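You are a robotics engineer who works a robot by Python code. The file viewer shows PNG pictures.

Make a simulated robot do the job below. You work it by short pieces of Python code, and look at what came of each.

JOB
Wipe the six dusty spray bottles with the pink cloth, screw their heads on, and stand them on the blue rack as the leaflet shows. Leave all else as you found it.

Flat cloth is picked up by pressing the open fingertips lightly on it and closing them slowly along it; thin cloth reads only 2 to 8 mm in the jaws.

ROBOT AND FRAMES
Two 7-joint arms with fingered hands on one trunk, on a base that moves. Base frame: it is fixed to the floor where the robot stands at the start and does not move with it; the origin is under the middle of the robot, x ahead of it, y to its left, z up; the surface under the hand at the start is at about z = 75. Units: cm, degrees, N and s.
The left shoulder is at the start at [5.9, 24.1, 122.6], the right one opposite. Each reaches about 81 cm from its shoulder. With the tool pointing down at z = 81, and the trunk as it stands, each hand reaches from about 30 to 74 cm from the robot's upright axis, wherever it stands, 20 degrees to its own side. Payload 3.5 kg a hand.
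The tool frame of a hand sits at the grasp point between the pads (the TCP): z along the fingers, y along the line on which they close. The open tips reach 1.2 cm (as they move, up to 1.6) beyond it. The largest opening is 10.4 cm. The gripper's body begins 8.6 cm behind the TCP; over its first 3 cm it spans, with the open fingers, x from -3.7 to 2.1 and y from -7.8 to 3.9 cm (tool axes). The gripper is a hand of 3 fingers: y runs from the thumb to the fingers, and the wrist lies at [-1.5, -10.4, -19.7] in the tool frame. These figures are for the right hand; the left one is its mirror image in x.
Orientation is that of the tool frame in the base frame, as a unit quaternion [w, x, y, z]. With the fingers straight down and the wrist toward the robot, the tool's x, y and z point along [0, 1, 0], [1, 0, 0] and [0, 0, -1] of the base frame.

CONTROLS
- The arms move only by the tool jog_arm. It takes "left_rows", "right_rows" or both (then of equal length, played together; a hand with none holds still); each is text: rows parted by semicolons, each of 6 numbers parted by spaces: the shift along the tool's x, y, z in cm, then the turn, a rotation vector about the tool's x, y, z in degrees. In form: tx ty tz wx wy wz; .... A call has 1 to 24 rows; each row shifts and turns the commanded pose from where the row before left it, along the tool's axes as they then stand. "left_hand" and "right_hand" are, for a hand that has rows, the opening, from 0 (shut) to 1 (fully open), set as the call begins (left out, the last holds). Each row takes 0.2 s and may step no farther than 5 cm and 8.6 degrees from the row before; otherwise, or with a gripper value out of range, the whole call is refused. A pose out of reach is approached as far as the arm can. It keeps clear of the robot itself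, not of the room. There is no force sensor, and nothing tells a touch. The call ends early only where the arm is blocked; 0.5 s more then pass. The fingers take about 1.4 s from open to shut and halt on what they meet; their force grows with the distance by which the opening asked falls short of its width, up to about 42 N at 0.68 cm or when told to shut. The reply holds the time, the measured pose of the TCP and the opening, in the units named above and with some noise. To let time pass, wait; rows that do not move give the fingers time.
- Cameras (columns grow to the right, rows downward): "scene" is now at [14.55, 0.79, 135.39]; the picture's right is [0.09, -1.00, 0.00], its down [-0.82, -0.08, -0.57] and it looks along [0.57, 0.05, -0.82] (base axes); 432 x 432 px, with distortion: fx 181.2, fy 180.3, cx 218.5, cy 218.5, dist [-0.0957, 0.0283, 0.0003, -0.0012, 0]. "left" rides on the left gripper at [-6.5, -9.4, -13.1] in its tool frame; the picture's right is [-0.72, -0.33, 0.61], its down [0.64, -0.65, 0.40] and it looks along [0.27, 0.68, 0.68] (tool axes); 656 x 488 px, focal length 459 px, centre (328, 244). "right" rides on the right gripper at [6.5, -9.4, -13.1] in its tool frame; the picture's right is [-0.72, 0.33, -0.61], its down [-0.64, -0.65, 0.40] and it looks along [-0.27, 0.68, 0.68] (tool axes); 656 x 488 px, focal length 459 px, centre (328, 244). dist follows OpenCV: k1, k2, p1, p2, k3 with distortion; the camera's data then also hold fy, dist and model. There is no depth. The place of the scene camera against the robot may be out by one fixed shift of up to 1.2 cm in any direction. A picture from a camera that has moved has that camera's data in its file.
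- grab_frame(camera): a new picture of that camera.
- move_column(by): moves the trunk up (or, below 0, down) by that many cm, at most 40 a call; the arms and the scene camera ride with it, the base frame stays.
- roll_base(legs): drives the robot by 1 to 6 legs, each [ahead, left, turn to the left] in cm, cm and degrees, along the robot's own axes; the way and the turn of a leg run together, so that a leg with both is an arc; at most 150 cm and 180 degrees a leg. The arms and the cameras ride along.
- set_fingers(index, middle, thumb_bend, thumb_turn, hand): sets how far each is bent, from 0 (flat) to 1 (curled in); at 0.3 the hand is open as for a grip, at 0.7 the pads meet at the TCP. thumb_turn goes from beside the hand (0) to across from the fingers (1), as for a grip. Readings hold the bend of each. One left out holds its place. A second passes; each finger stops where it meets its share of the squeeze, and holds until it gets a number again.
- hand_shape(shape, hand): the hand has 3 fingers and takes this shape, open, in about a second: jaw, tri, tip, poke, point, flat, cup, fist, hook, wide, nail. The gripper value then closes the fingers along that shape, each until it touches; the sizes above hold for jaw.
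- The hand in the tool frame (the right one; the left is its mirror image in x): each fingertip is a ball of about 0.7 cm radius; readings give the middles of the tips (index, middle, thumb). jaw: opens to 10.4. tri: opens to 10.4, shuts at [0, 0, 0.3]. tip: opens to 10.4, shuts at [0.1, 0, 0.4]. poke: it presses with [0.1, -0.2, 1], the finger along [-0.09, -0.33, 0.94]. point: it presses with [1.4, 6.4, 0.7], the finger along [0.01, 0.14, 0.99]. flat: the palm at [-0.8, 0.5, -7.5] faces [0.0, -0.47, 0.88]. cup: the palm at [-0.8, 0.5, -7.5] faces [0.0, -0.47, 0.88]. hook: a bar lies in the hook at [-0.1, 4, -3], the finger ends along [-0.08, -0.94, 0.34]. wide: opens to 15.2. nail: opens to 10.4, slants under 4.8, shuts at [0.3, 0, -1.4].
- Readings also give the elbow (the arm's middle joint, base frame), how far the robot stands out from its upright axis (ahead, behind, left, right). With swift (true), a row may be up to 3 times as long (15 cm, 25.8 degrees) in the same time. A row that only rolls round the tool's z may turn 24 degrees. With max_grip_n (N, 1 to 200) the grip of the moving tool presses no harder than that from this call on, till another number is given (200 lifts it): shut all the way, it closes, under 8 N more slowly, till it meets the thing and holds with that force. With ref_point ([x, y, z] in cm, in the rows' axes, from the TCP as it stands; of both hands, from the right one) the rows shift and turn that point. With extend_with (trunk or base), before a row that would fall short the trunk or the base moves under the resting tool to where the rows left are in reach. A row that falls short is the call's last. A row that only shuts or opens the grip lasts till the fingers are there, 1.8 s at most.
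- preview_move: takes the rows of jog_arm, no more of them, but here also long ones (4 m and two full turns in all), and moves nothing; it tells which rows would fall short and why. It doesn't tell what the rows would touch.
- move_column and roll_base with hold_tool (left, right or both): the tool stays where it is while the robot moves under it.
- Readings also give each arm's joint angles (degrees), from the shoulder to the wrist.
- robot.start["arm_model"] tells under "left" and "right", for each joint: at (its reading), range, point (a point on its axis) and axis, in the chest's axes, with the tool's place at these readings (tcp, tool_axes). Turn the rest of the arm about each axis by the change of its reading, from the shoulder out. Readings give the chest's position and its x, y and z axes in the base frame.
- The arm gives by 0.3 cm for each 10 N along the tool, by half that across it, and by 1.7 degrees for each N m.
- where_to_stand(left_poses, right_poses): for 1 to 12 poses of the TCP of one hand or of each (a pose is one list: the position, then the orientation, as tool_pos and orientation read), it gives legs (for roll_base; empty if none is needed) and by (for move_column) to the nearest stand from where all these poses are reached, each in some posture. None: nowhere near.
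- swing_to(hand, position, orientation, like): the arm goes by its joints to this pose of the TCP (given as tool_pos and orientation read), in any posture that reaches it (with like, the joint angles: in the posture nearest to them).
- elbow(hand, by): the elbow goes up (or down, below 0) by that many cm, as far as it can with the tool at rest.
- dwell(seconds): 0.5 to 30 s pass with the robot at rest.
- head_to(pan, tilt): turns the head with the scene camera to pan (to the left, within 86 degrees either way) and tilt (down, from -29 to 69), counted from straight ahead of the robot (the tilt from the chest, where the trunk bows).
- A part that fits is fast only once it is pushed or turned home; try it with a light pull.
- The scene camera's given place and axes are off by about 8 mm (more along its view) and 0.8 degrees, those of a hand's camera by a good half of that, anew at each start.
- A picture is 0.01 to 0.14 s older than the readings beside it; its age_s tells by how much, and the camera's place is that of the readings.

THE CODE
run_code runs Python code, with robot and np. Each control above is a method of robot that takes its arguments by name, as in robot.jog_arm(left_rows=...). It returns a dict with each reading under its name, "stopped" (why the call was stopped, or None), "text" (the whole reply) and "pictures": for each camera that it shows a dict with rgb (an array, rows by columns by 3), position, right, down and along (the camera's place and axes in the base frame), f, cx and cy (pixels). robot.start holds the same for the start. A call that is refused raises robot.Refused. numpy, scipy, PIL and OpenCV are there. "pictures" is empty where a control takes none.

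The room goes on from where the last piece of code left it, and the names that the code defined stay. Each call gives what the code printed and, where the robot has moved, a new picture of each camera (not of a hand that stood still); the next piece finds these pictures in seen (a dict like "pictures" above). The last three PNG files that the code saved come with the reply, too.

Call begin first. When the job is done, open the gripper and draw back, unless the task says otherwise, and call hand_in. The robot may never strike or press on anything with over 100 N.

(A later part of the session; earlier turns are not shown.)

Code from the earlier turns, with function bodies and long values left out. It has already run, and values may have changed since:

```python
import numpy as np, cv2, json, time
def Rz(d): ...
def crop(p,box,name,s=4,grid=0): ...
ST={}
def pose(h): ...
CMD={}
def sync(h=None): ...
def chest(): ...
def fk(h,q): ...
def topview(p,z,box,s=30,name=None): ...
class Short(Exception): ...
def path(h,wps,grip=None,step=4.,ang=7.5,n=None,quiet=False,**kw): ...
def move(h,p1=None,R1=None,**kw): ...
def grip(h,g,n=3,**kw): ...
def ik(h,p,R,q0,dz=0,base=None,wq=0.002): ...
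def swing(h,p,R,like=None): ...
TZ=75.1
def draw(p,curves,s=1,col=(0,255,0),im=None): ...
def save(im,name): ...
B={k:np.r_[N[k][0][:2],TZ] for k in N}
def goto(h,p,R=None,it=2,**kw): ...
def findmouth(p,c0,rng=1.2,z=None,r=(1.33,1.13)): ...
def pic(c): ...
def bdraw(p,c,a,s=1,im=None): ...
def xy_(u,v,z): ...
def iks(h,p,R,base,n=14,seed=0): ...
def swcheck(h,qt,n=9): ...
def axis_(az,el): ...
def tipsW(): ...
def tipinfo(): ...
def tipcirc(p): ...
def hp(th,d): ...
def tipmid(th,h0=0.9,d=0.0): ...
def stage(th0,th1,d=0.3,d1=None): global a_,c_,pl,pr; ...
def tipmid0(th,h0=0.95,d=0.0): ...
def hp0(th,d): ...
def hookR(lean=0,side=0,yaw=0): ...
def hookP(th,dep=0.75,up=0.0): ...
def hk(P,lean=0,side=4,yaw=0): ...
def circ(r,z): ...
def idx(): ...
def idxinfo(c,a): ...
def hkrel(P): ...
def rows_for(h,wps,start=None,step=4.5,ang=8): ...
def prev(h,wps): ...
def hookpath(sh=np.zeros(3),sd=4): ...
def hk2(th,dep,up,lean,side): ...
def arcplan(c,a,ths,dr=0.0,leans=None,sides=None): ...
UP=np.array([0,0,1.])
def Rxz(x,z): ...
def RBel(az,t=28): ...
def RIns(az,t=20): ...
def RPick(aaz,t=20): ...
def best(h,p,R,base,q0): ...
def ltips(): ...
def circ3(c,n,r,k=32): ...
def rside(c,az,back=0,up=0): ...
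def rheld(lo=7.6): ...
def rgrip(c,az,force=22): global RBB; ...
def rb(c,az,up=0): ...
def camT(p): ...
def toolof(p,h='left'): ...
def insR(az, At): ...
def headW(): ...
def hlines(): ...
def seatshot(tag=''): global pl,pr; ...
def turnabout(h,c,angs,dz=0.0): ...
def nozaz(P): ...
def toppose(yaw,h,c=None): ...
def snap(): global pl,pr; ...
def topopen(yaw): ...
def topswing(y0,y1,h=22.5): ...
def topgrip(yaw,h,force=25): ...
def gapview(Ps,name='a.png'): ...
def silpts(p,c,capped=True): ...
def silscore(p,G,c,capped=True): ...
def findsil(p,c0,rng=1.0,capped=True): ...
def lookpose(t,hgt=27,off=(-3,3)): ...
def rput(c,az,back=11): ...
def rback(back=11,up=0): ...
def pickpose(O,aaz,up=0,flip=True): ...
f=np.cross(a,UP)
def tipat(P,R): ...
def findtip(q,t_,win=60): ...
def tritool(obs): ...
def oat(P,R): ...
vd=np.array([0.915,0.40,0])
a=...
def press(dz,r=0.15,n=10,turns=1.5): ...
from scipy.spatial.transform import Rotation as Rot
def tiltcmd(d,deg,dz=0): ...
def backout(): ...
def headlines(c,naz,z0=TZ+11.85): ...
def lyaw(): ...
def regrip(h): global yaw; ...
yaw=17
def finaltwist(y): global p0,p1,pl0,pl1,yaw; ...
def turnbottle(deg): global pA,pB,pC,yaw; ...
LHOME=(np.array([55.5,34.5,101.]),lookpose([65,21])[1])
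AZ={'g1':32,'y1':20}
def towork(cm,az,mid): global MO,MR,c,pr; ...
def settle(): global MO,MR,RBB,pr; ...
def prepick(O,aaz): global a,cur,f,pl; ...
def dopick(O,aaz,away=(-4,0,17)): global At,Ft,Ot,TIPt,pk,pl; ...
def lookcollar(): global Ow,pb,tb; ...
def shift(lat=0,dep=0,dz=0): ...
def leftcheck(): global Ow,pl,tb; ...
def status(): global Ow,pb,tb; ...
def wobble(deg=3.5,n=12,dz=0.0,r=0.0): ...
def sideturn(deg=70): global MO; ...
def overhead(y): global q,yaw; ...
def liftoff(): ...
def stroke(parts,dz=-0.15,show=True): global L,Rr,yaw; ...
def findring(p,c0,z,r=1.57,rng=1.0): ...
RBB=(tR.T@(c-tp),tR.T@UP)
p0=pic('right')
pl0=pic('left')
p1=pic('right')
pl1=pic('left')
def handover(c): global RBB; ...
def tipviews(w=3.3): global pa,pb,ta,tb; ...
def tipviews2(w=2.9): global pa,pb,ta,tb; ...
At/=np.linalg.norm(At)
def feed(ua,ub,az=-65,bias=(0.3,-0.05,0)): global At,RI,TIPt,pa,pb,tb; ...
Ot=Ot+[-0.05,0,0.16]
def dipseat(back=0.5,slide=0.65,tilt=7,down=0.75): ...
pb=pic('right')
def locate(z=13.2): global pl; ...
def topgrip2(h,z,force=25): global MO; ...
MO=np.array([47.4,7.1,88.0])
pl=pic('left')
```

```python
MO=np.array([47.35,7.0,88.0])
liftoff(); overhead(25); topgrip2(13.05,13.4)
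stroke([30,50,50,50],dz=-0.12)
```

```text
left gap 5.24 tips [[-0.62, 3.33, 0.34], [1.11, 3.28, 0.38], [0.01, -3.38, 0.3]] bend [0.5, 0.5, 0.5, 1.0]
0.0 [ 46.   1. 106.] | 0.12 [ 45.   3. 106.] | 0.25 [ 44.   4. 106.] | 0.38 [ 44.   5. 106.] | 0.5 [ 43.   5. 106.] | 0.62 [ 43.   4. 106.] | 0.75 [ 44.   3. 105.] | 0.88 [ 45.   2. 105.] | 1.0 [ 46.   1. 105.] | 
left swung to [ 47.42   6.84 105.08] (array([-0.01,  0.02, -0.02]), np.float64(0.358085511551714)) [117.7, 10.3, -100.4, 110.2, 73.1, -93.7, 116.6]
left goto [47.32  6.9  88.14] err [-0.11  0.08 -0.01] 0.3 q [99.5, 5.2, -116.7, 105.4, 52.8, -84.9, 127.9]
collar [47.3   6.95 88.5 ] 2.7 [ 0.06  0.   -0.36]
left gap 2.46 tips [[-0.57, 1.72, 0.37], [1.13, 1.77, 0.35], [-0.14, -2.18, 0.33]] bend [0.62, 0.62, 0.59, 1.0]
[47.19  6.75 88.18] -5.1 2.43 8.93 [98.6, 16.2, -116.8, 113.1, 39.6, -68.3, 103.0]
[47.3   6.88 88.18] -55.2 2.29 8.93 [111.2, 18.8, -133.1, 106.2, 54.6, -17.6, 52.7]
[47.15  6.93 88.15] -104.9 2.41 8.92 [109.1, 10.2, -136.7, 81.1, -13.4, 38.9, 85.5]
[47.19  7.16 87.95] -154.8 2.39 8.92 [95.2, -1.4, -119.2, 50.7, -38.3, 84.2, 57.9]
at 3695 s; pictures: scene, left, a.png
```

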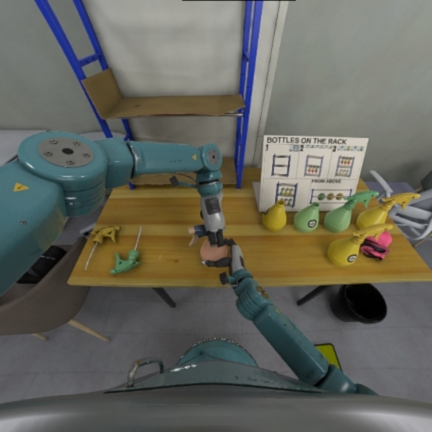

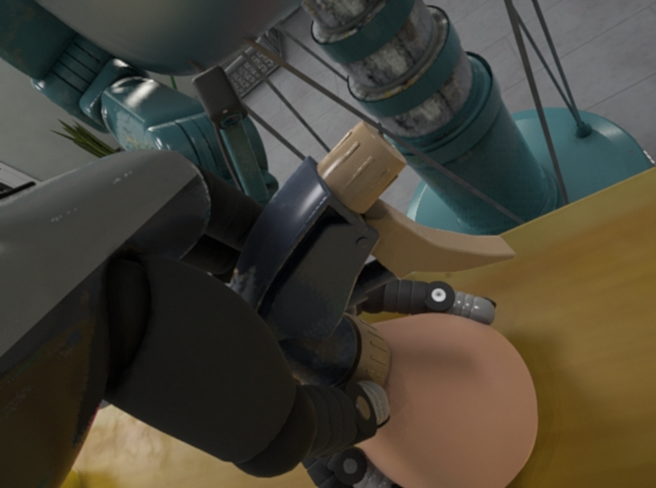

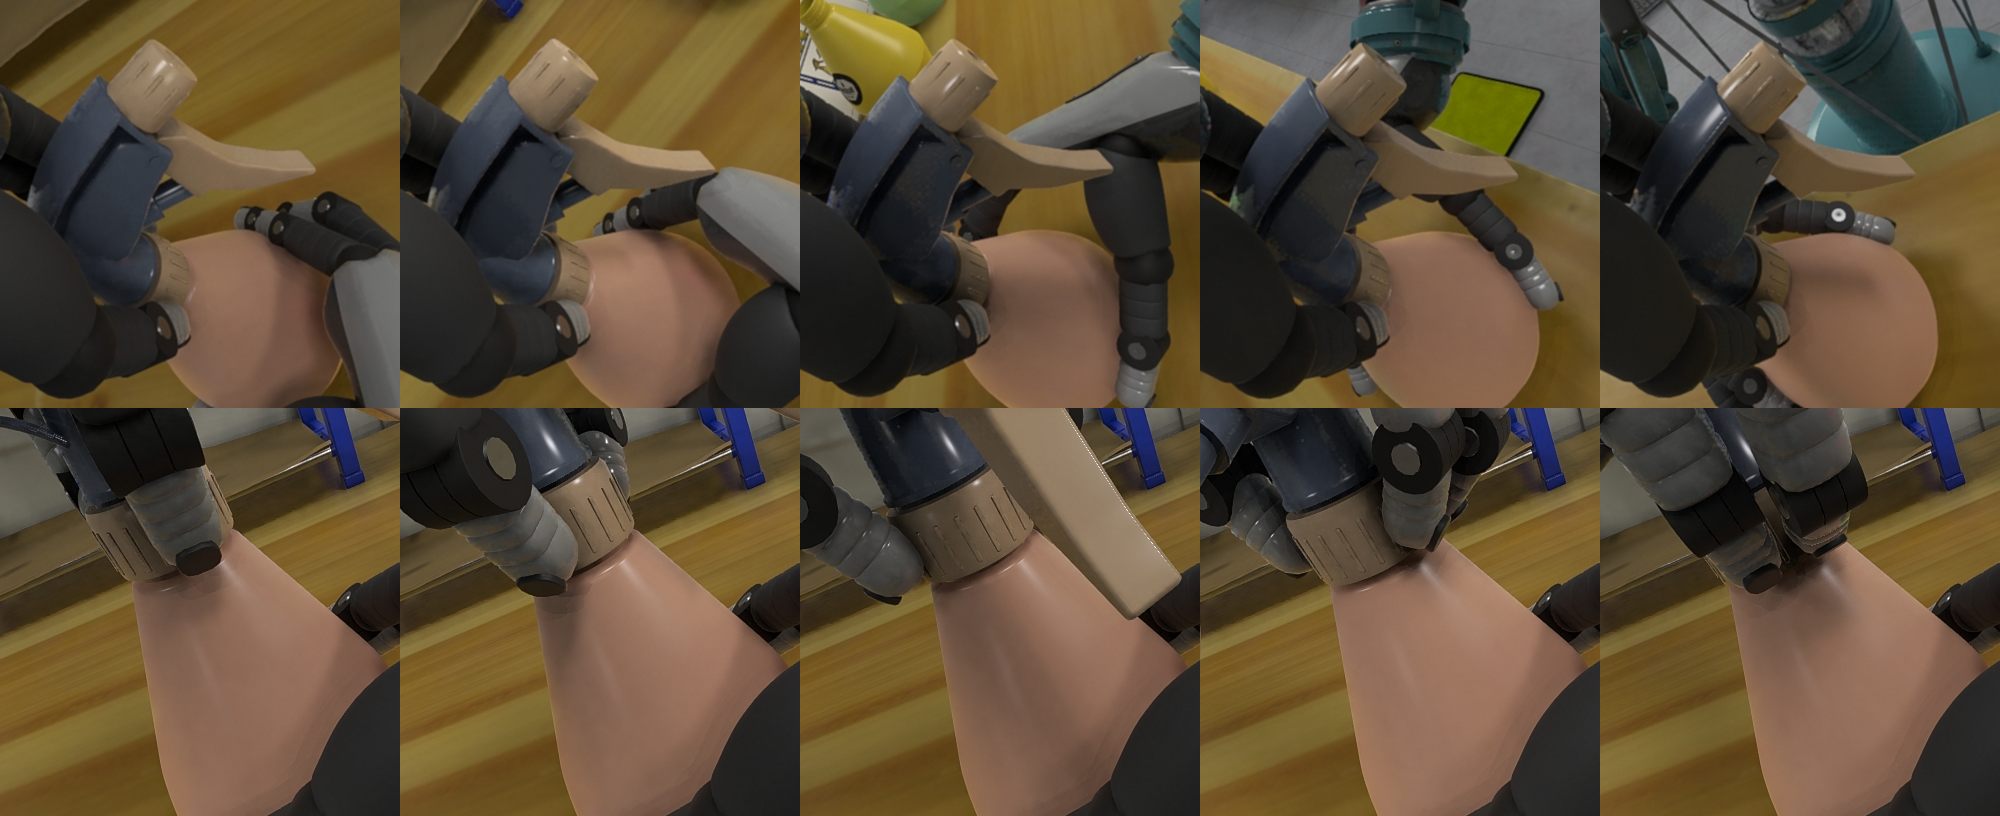

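```python
liftoff(); overhead(20); topgrip2(12.95,13.25)
stroke([30,40,15,20],dz=-0.05)
```

```text
left gap 5.16 tips [[-0.59, 3.19, 0.44], [1.09, 3.2, 0.41], [-0.02, -3.38, 0.27]] bend [0.5, 0.5, 0.51, 1.0]
0.0 [ 45.   1. 106.] | 0.12 [ 45.  -8. 108.] | 0.25 [ 45. -16. 112.] | 0.38 [ 47. -20. 115.] | 0.5 [ 50. -21. 117.] | 0.62 [ 52. -19. 116.] | 0.75 [ 53. -15. 112.] | 0.88 [ 50.  -8. 108.] | 1.0 [ 46.   1. 105.] | 
left swung to [ 47.37   6.81 105.17] (array([-0.05, -0.  ,  0.07]), np.float64(0.1586764975557561)) [116.5, 12.2, -100.2, 111.7, 71.0, -91.2, 112.6]
left goto [47.37  6.81 88.15] err [-0.05 -0.    0.1 ] 0.5 q [97.6, 7.4, -115.1, 106.5, 49.3, -84.2, 122.4]
collar [47.42  6.87 88.35] 3.0 [ 0.04  0.07 -0.2 ]
left gap 2.24 tips [[-0.57, 1.77, 0.4], [1.11, 1.72, 0.42], [-0.02, -2.22, 0.27]] bend [0.61, 0.63, 0.59, 1.0]
[47.29  6.71 88.31] -10.0 2.21 8.83 [99.7, 17.0, -117.4, 113.1, 40.0, -64.7, 98.5]
[47.27  6.8  88.2 ] -49.5 2.05 8.84 [108.5, 20.2, -129.0, 107.5, 51.0, -25.2, 58.5]
[47.42  6.72 88.19] -64.3 1.87 8.84 [114.0, 15.3, -137.5, 101.7, 89.3, -9.4, 14.3]
[47.34  6.87 88.25] -83.7 1.94 8.9 [98.0, 24.1, -115.1, 93.0, 114.2, -32.6, -39.2]
at 3717 s; pictures: scene, left, a.png
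```

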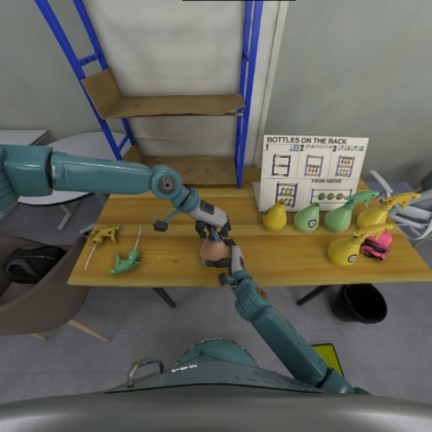

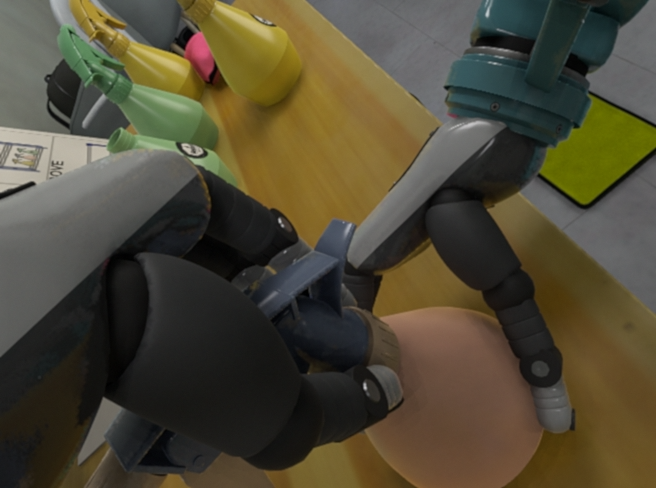

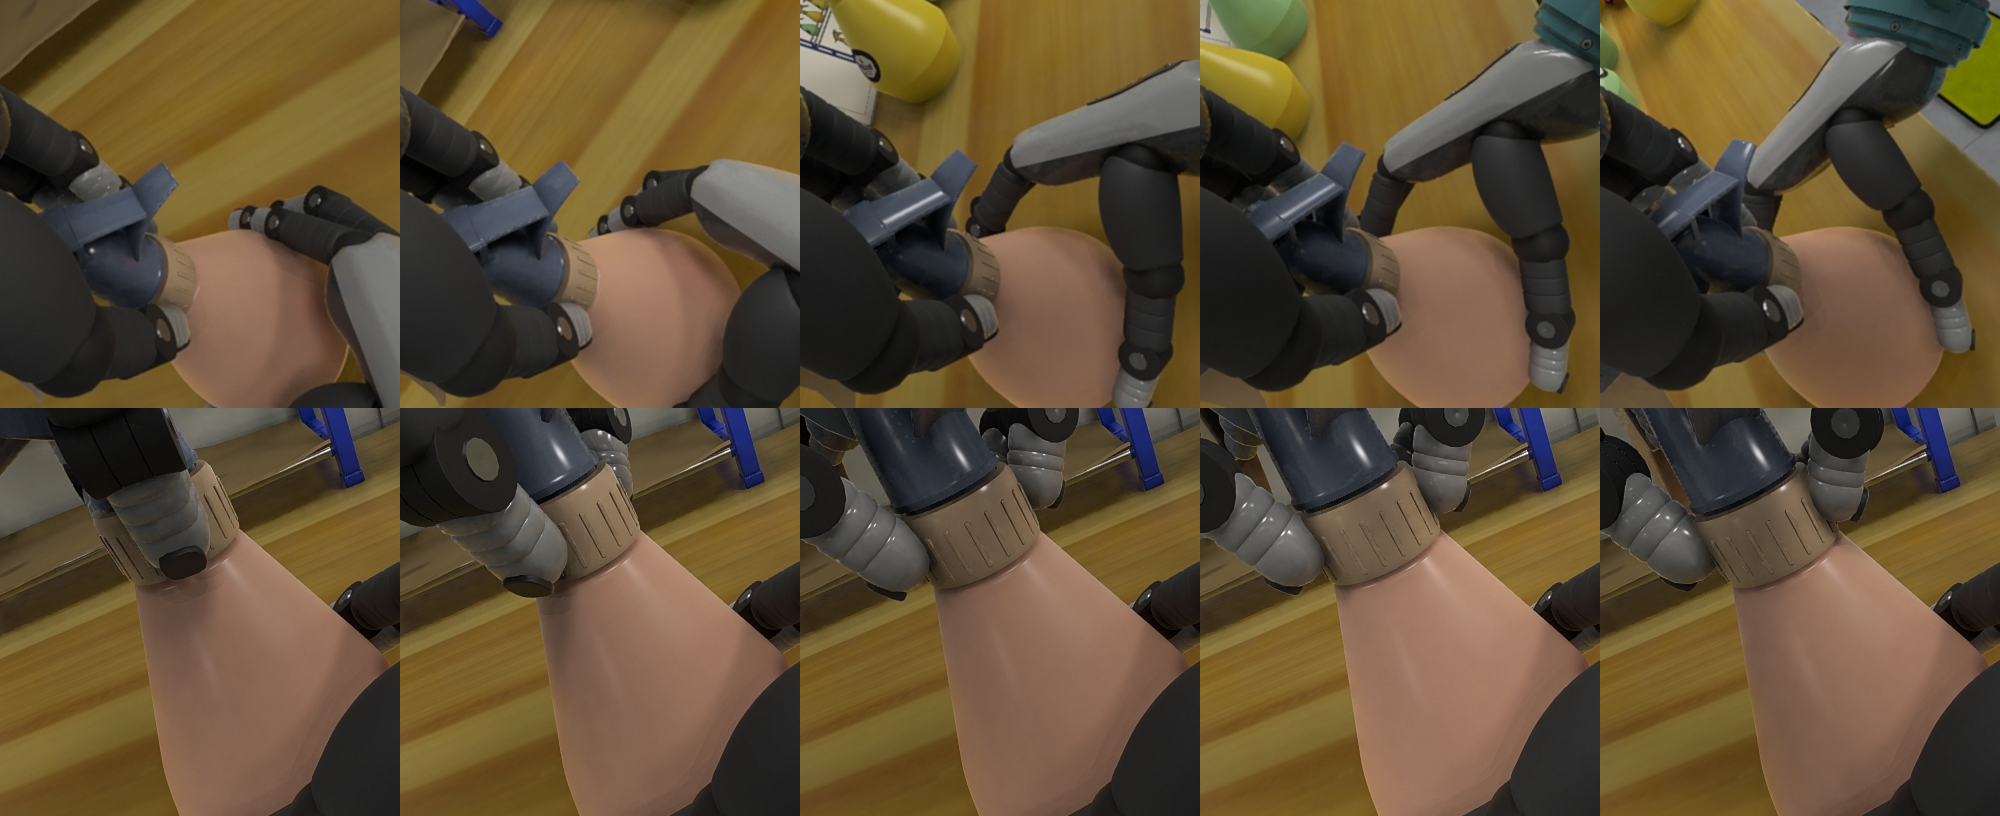

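```python
def finaltwist(y,force=30):
    global yaw,p0,p1,pl0,pl1,MO
    grip('left',0.5,n=3); sync('left')
    topswing(lyaw(),y,h=13.0); yaw=y
    m,s=locate(13.2)
    if s>10 and np.linalg.norm(m-MO)<0.8: MO=m
    goto('left',*toppose(y,12.95),it=1,step=1.2); p0=pic('right'); pl0=pic('left')
    grip('left',0.0,n=5,max_grip_n=force)
    T=np.array(ST['left_fingertips'])
    if abs(T[0,1]-T[1,1])>0.6: raise Short('uneven grip')
    path('left',turnabout('left',MO,[-4,-8,-12,-16,-20,-24],dz=0),ang=8.5,quiet=True)
    print(pose('left')[0],lyaw(),ST['left_finger_gap'],ST['right_finger_gap'])
    grip('left',0.5,n=3); sync('left')
    topswing(y-24,y,h=12.95); p1=pic('right'); pl1=pic('left')
    save(np.vstack([np.hstack([p0['rgb'],pl0['rgb']]),np.hstack([p1['rgb'],pl1['rgb']])]),'a.png')
finaltwist(-60); print(ST['left_joint angles'])
```

```text
left gap 5.28 tips [[-0.65, 3.28, 0.43], [1.07, 3.25, 0.29], [0.01, -3.35, 0.3]] bend [0.5, 0.5, 0.5, 1.0]
collar [47.14  6.87 88.3 ] 6.1 [-0.01  0.13 -0.24]
left goto [47.1   6.75 88.09] err [-0.08 -0.15  0.04] 0.1 q [106.2, 22.4, -126.5, 104.1, 70.6, -20.7, 28.1]
left gap 2.14 tips [[-0.83, 1.84, 0.29], [1.07, 1.77, 0.44], [-0.03, -2.07, 0.29]] bend [0.61, 0.62, 0.6, 1.0]
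[47.18  6.76 88.05] -83.23388017384723 2.12 8.88
left gap 5.23 tips [[-0.65, 3.29, 0.38], [1.13, 3.32, 0.29], [0.06, -3.38, 0.37]] bend [0.5, 0.5, 0.5, 1.0]
[104.6, 23.3, -124.4, 103.8, 71.8, -22.8, 25.8]
at 3730 s; pictures: scene, left, a.png
```

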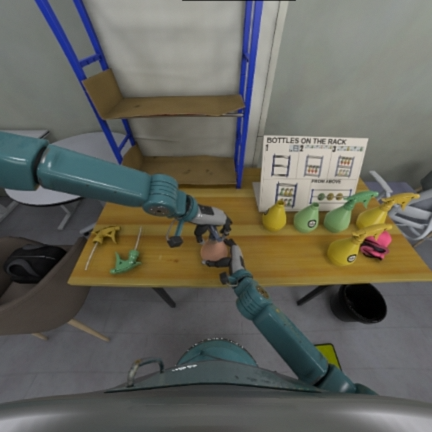

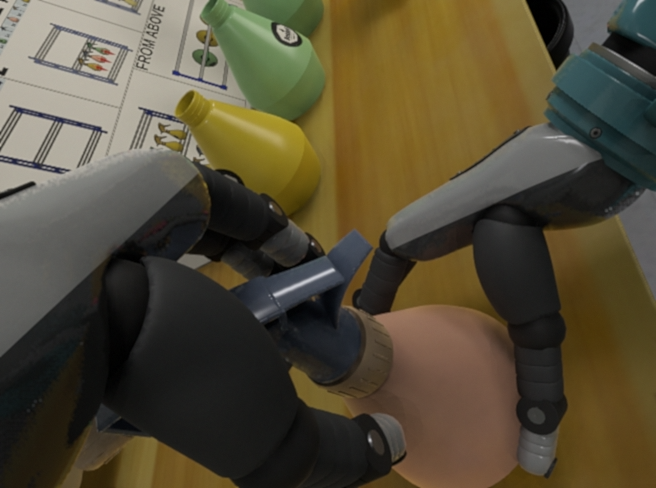

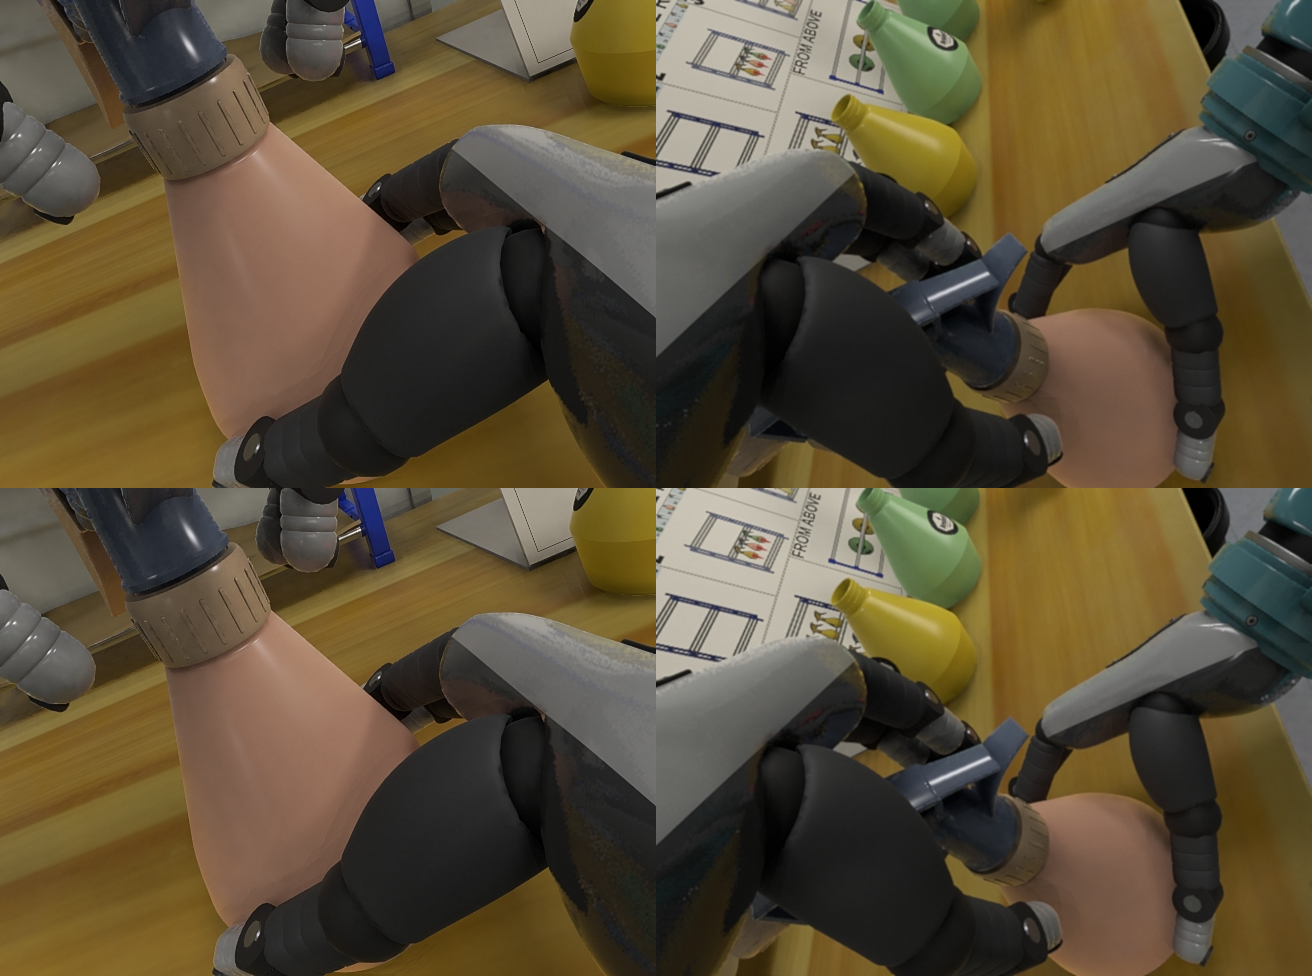

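```python
c=turnbottle(84); print(c)
print(ST['left_joint angles']); swcheck('left',[88,39,-67,67,80,-92,24])
```

```text
left goto [47.01  7.03 87.86] err [-0.17  0.13 -0.14] 0.3 q [103.6, 23.8, -123.8, 104.1, 69.0, -22.8, 27.2]
left gap 2.28 tips [[-0.54, 2.04, 0.39], [1.06, 1.78, 0.35], [-0.02, -2.15, 0.27]] bend [0.6, 0.62, 0.6, 1.0]
right gap 9.69 tips [[0.57, 5.8, 0.25], [-1.11, 5.98, 0.43], [-0.01, -5.93, 0.23]] bend [0.31, 0.3, 0.33, 0.97]
left gap 5.03 tips [[-0.5, 3.29, 0.47], [1.08, 3.28, 0.39], [-0.01, -3.38, 0.31]] bend [0.5, 0.5, 0.51, 1.0]
[47.3   7.21 75.1 ] [47.78  7.13 75.1 ] 7.596818 [47.3   7.11 75.1 ] 8.368857
[46.83  7.18 75.1 ]
[104.8, 9.7, -91.5, 64.5, 133.6, -95.8, -93.2]
0.0 [ 45.   1. 106.] | 0.12 [ 47.   4. 106.] | 0.25 [ 49.   8. 105.] | 0.38 [ 51.  11. 104.] | 0.5 [ 52.  14. 104.] | 0.62 [ 53.  17. 103.] | 0.75 [ 55.  20. 102.] | 0.88 [ 56.  24. 101.] | 1.0 [ 57.  27. 101.] |
at 3756 s; pictures: scene, right, left, a.png
```

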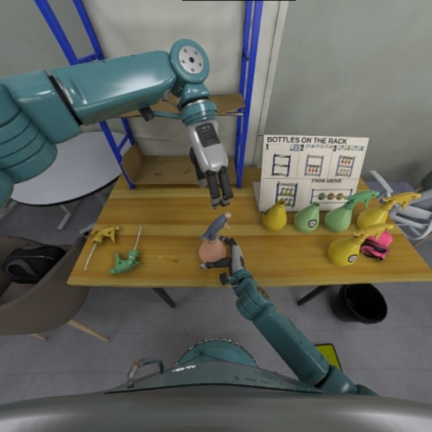

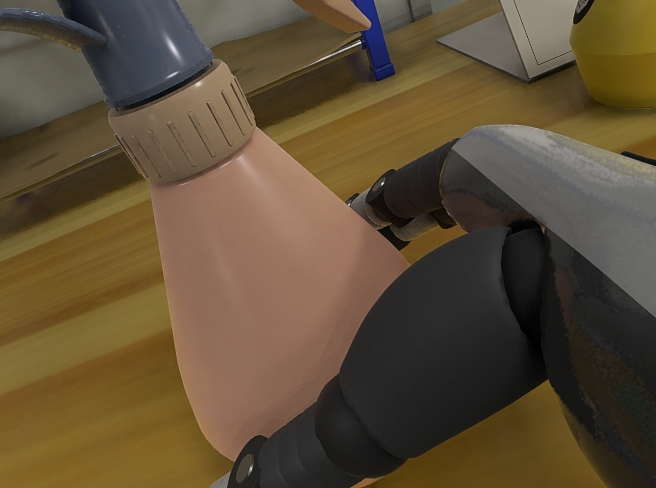

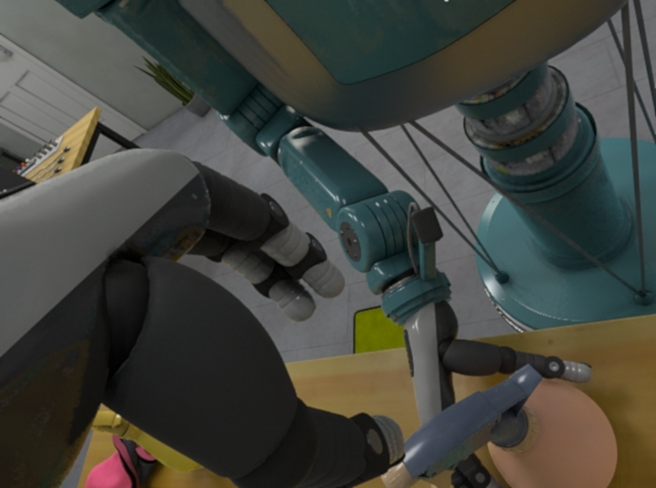

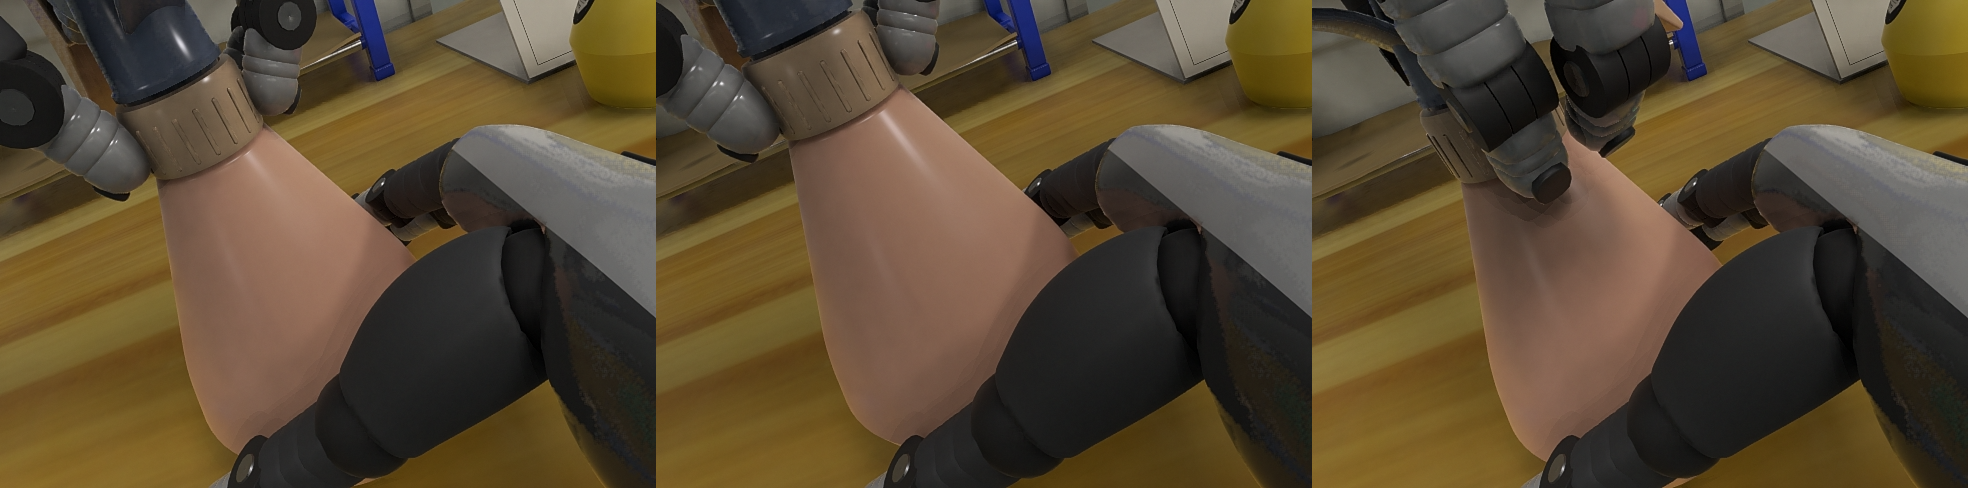

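```python
def closeR():
    global RBB,c
    grip('right',0.0,n=4,max_grip_n=22); rheld()
    tp,tR=pose('right'); c=np.array([tp[0],tp[1],TZ])-0.1*axis_(68,0); RBB=(tR.T@(c-tp),tR.T@UP); print(RBB)
closeR()
swing('left',*LHOME,like=[88,39,-67,67,80,-92,24])
P4=xy_(65,-6,TZ)
wps=[rb(c,68,2),rb(xy_(57,-2,TZ),52,2),rb(P4,38,2)]
print(prev('right',wps+[rb(P4,38,-0.3)]))
```

```text
right gap 8.01 tips [[0.58, 4.87, 0.46], [-1.17, 4.71, 0.43], [0.04, -4.8, 0.36]] bend [0.38, 0.39, 0.41, 0.99]
(array([-3.39,  0.01,  1.68]), array([ 0.88, -0.  , -0.47]))
left swung to [ 55.56  34.6  101.02] (array([0.06, 0.1 , 0.02]), np.float64(0.21369593105814527)) [88.9, 39.4, -68.7, 67.6, 81.2, -91.5, 24.2]
every row is in reach
right fingertips at the last pose, as now bent (base frame): [[68.8, -0.9, 79.0], [68.2, -1.3, 77.5], [62.6, 6.5, 78.5]]
at 3763 s; pictures: scene, right, left
```

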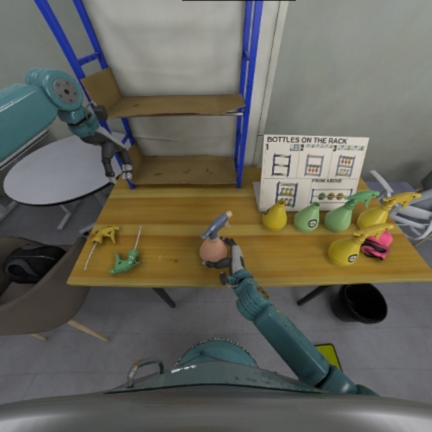

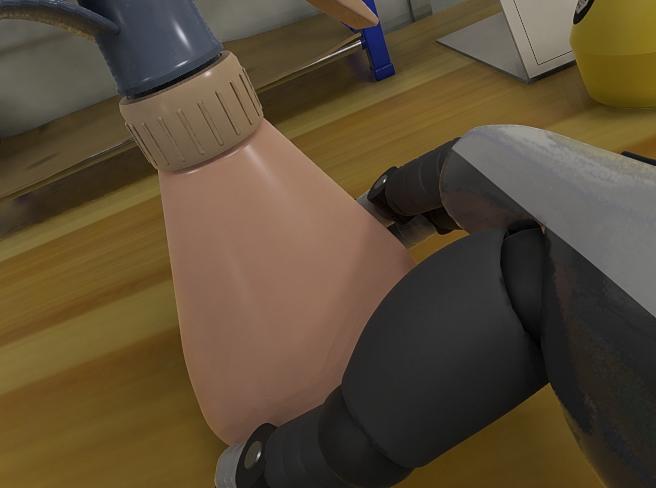

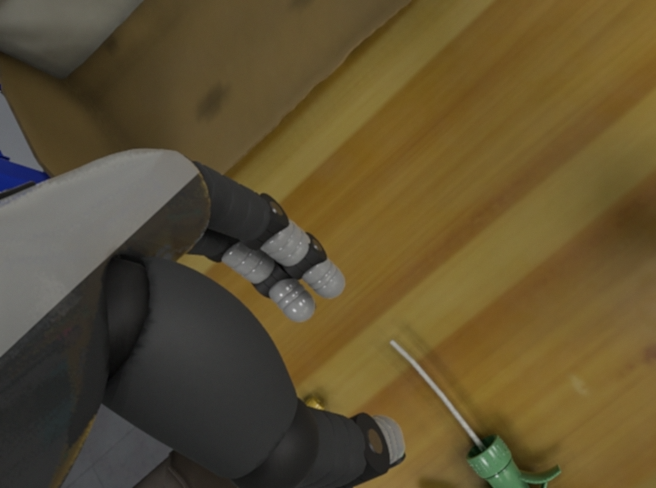

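```python
sync('right'); move('right',*rb(c,68,1.5),step=0.7,quiet=True); rheld()
path('right',wps[1:],step=2.2,quiet=True); rheld()
cc=rput(P4,38)
B['p']=np.array([cc[0],cc[1],TZ]); AZ['p']=38
rback(11)
c=B['y2']
wps=[(xy_(51,-21,84),RBel(20)),rside(c,14,9)]
print(prev('right',wps+[rside(c,14,0),rside(c,14,0,2),rside(xy_(50,-20,TZ),25,0,2)]))
path('right',wps,step=2.5,quiet=True); sync('right')
pr=pic('right'); cm,s=findmouth(pr,c); print(cm,s,c,ST['right_joint angles'])
save(np.array(bdraw(pr,np.array([cm[0],cm[1],TZ]),UP,s=1.5)),'a.png')
```

```text
right goto [65.31  2.47 79.56] err [-0.    0.09  0.08] 0.3 q [27.5, -1.7, -38.1, 67.3, -53.6, -47.1, 148.4]
put at [65.17  2.48 75.11] [64.96 -5.82 75.11]
right gap 10.18 tips [[0.61, 5.92, 0.28], [-1.03, 5.9, 0.34], [0.04, -6.02, 0.07]] bend [0.3, 0.3, 0.3, 0.97]
every row is in reach
right fingertips at the last pose, as now bent (base frame): [[55.1, -18.7, 81.2], [54.5, -19.0, 79.7], [49.7, -8.1, 80.8]]
[ 64.5  -14.54  75.1 ] 15.801355229156858 [ 64.44 -14.42  75.1 ] [5.6, 12.5, -29.1, 104.0, -53.5, -69.1, 146.1]
at 3779 s; pictures: scene, right, a.png
```

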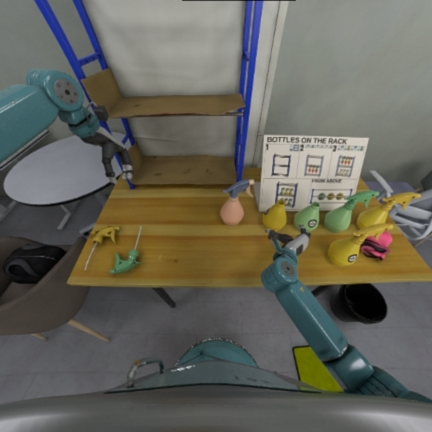

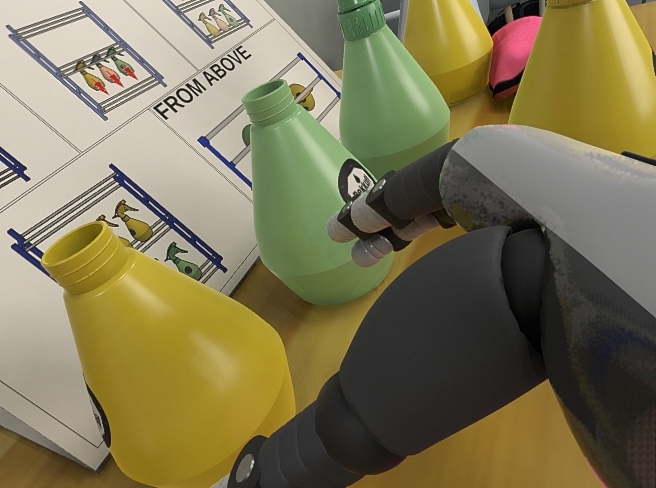

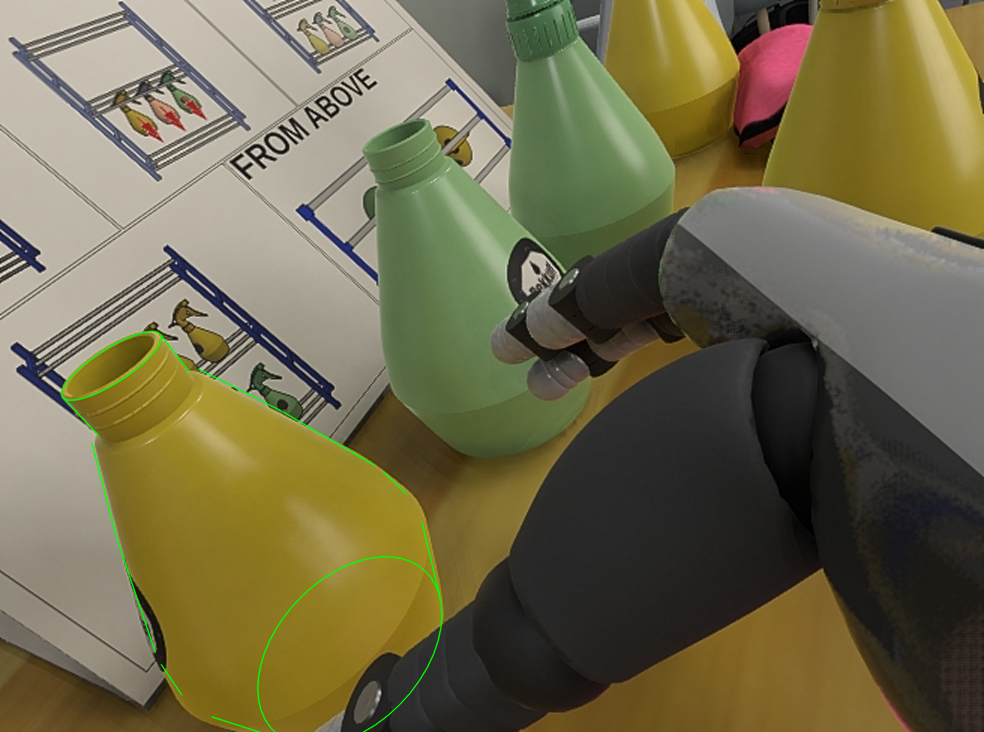

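```python
towork(cm,14,[(50,-22,18),(47.5,-8,45)])
move('left',*lookpose([44,49],off=(-3,1)),step=3,quiet=True); sync('left')
pl=pic('left')
topview(pl,76.6,(30,58,30,60),s=32,name='a.png')
```

```text
right goto [ 64.52 -14.67  78.73] err [ 0.06 -0.12 -0.14] 0.4 q [19.8, 6.3, -29.1, 77.5, -55.8, -61.2, 154.9]
right gap 8.2 tips [[0.6, 4.8, 0.4], [-1.1, 4.63, 0.44], [0.1, -4.95, 0.27]] bend [0.39, 0.4, 0.38, 0.99]
right goto [47.6   7.03 79.41] err [-0.01 -0.01  0.07] 0.3 q [11.9, 18.5, -53.6, 99.9, -41.1, -38.2, 135.7]
[47.38  7.06 75.17] 8.01
[47.96  7.04 75.1 ] 15.8886807133648
at 3795 s; pictures: scene, right, left, a.png
```

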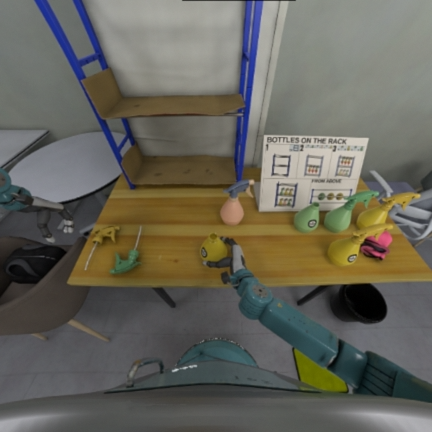

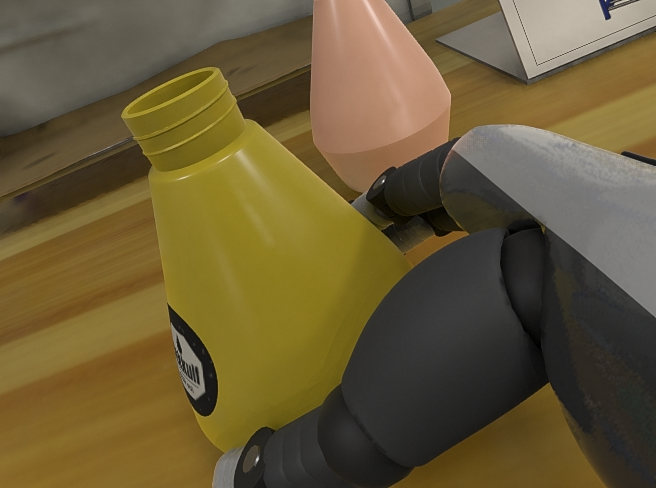

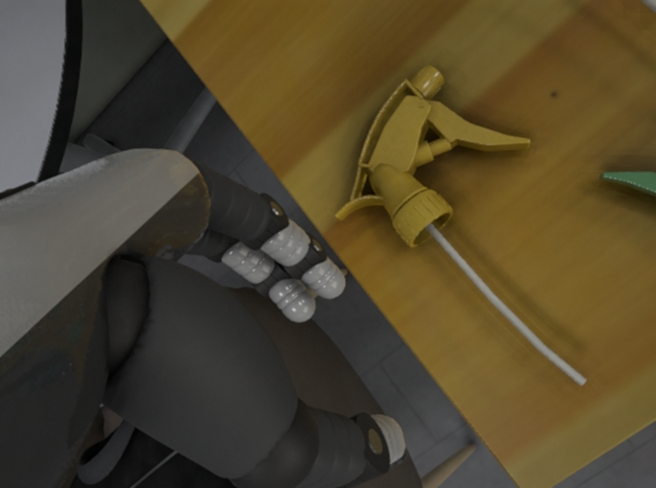

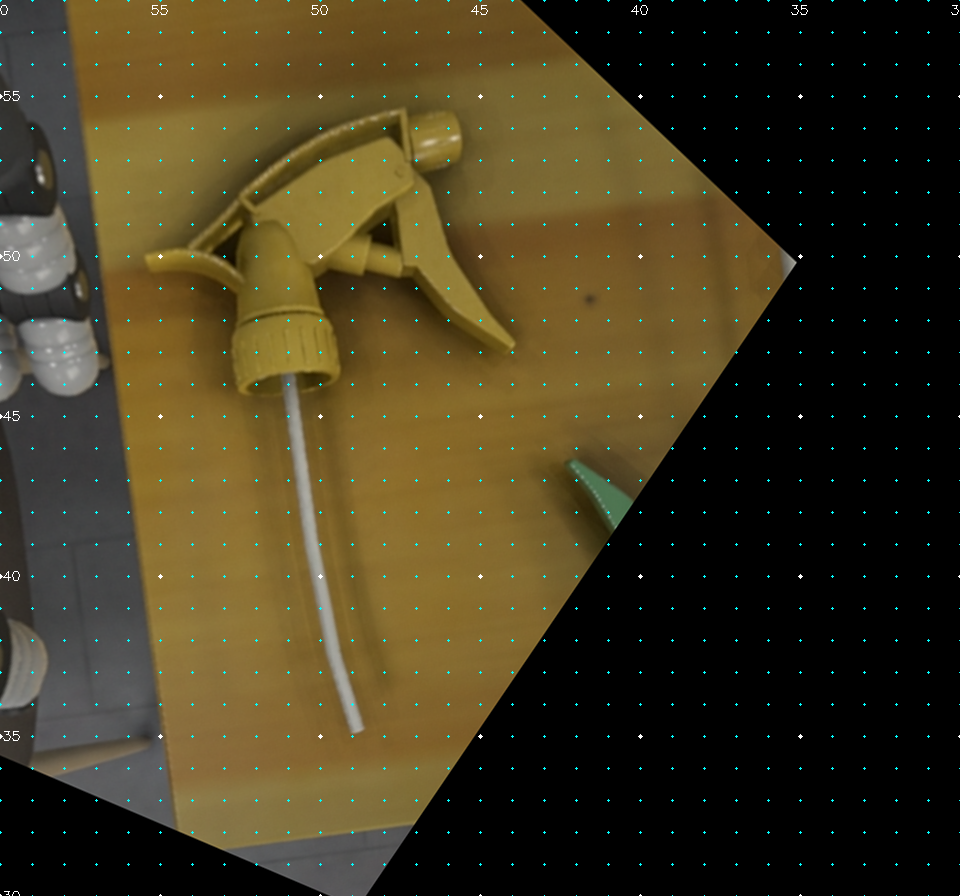

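```python
O=np.array([45.97,51.0,76.7]); aaz=6.7
print(robot.start['arm_model']['left']['range'])
for flip in (True,False):
    for t in (20,10,0):
        a_=axis_(aaz,0); R=RPick(aaz,t); R=R@Rz(180) if flip else R
        s=iks('left',O+a_,R,chest(),n=30); print(flip,t,[(x[0],x[1].astype(int).tolist()) for x in s[:5]])
```

```text
[[-66.0, 170.0], [-23.0, 147.0], [-147.0, 147.0], [2.0, 144.0], [-164.0, 164.0], [-115.0, 115.0], [-172.0, 172.0]]
True 20 [(28.8, [77, 31, -108, 43, -113, 86, -74]), (28.3, [76, 31, -106, 43, -115, 87, -75]), (28.3, [76, 31, -106, 43, -115, 87, -75]), (25.8, [73, 31, -98, 43, 59, -89, 104]), (20.4, [66, 31, -76, 43, 41, -95, 100])]
True 10 [(32.4, [78, 40, -108, 61, -119, 83, -60]), (32.4, [78, 40, -108, 61, -119, 83, -60]), (31.9, [78, 40, -106, 61, -120, 83, -60]), (28.9, [73, 41, -98, 61, 54, -86, 118]), (23.4, [41, 5, 15, 61, -43, -92, 68])]
True 0 [(35.5, [77, 47, -106, 74, -128, 80, -47]), (35.4, [77, 47, -105, 74, -128, 80, -48]), (34.6, [75, 47, -103, 74, 51, -80, 132]), (26.6, [33, 4, 17, 74, -39, -87, 70]), (24.1, [32, 9, 8, 74, -31, -91, 75])]
False 20 []
False 10 []
False 0 []
at 3795 s; pictures: none, as the robot has not moved
```

```python
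print(ST['left_joint angles'],pose('left')[0])
qp=ik('left',*pickpose(O,aaz,14),[73,31,-98,43,59,-89,104])[0]; print(qp); swcheck('left',qp)
At0=np.array([-0.94,0,-0.34])
qi=ik('left',np.array([54,27,103.]),insR(-65,At0),[36,65,-42,114,45,-15,99])[0]
for s_ in np.linspace(0,1,7):
    qq=qp+(qi-qp)*s_; r=fk('left',qq); print(np.round(qq),np.round(r[0],1),np.round(r[1]@At0,2))
```

```text
[65.7, 67.0, -65.7, 70.2, 84.0, -72.9, 0.2] [42.13 55.8  87.19]
[  93.99   42.95 -106.21   66.76   67.73 -103.39  107.19]
0.0 [47. 50. 87.] | 0.12 [47. 48. 87.] | 0.25 [47. 46. 86.] | 0.38 [47. 45. 86.] | 0.5 [47. 44. 86.] | 0.62 [48. 44. 87.] | 0.75 [49. 44. 88.] | 0.88 [50. 44. 89.] | 1.0 [51. 45. 91.] | 
[  94.   43. -106.   67.   68. -103.  107.] [47.2 51.1 91. ] [ 0.99  0.12 -0.  ]
[ 84.  46. -94.  75.  65. -89. 104.] [49.6 44.9 85.3] [ 0.99 -0.07  0.15]
[ 73.  50. -82.  83.  63. -76. 101.] [51.8 38.6 83.2] [ 0.91 -0.16  0.37]
[ 63.  53. -70.  91.  61. -62.  98.] [53.8 33.5 84.6] [ 0.78 -0.16  0.61]
[ 52.  56. -58.  99.  59. -48.  95.] [55.2 30.1 88.9] [ 0.57 -0.11  0.81]
[ 42.  60. -46. 107.  56. -34.  92.] [55.5 28.2 95.3] [ 0.3  -0.05  0.95]
[ 32.  63. -34. 115.  54. -20.  89.] [ 54.  27. 103.] [-0.  0.  1.]
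at 3795 s; pictures: none, as the robot has not moved
```

```python
swing('left',*pickpose(O,aaz,14),like=[float(x) for x in qp])
prepick(O,aaz)
```

```text
left swung to [47.07 51.19 91.  ] (array([-0.09,  0.05,  0.  ]), np.float64(0.06685119702401582)) [91.7, 43.5, -101.5, 67.4, 64.8, -105.5, 106.8]
left gap 5.04 tips [[-0.5, 3.29, 0.47], [1.08, 3.28, 0.39], [-0.01, -3.38, 0.31]] bend [0.5, 0.5, 0.51, 1.0]
left goto [47.18 51.08 79.93] err [ 0.02 -0.06 -0.07] 0.2 q [79.3, 35.0, -103.0, 51.2, 63.1, -92.3, 106.8]
at 3803 s; pictures: scene, left, a.png
```

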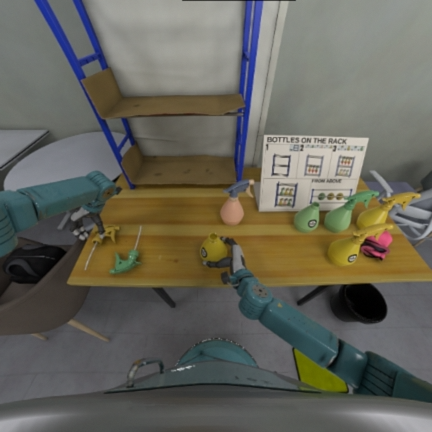

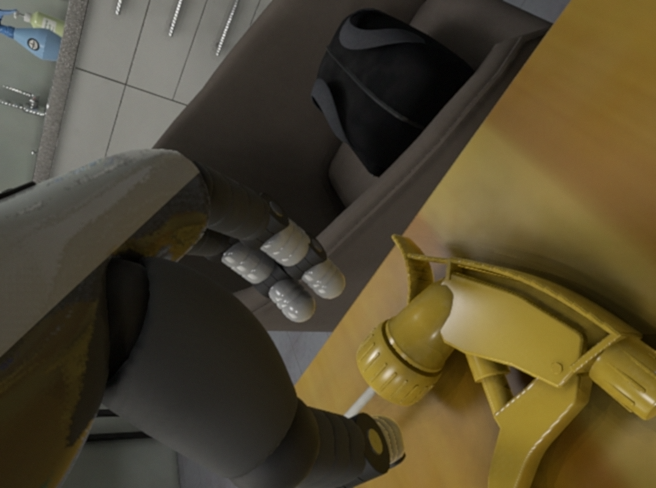

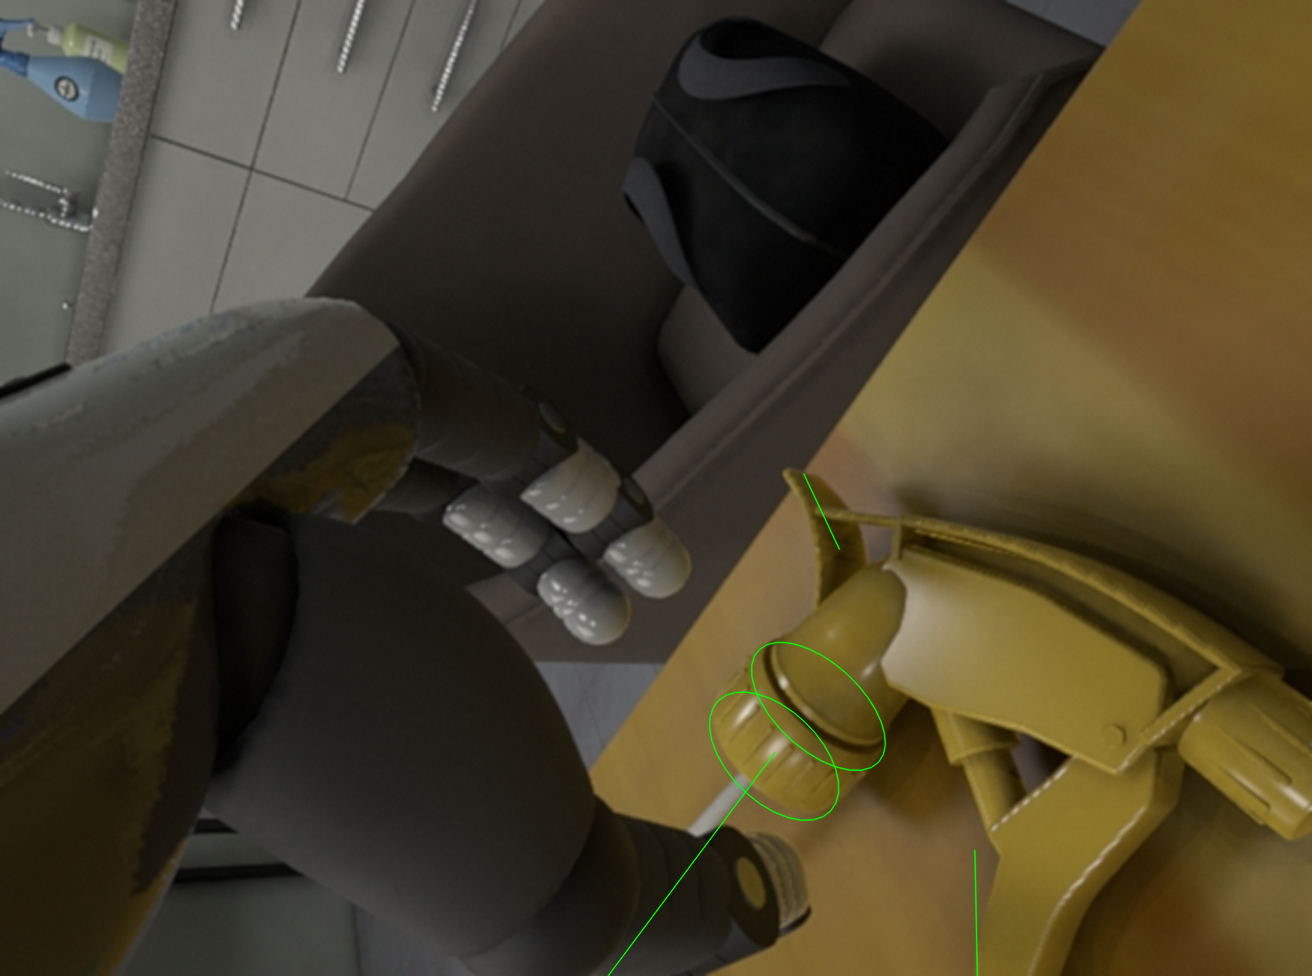

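```python
def pickpose(O,aaz,up=0,flip=True):
    a=axis_(aaz,0); R=RPick(aaz)
    return np.array([O[0],O[1],TZ+2.03+up])+1.2*a,R@Rz(180)
O=O+0.15*a-0.1*f
cur=[circ3(O,a,1.57),circ3(O+1.65*a,a,1.57),np.array([O,O-11.3*a+0.9*f])]
dopick(O,aaz,away=(2,-8,19))
RI=insR(-65,At)
print(ST['left_joint angles']); print(prev('left',[(np.array([54,27,102.]),RI)]))
```

```text
left goto [47.28 51.31 77.09] err [-0.02  0.05 -0.04] 0.4 q [75.4, 30.0, -102.4, 40.9, 62.7, -88.2, 103.5]
left gap 2.45 tips [[-0.62, 1.98, 0.55], [1.09, 1.93, 0.37], [0.13, -2.14, 0.3]] bend [0.6, 0.61, 0.59, 1.0]
[ 0.97 -0.05  0.79] [-0.94 -0.   -0.35] [11.29 -0.79  4.74]
2.44
[100.9, 34.3, -108.6, 68.7, 76.4, -110.9, 113.9]
every row is in reach
left fingertips at the last pose, as now bent (base frame): [[56.0, 27.2, 102.4], [55.7, 27.8, 100.8], [52.1, 25.8, 101.9]]
at 3811 s; pictures: scene, left, a.png
```

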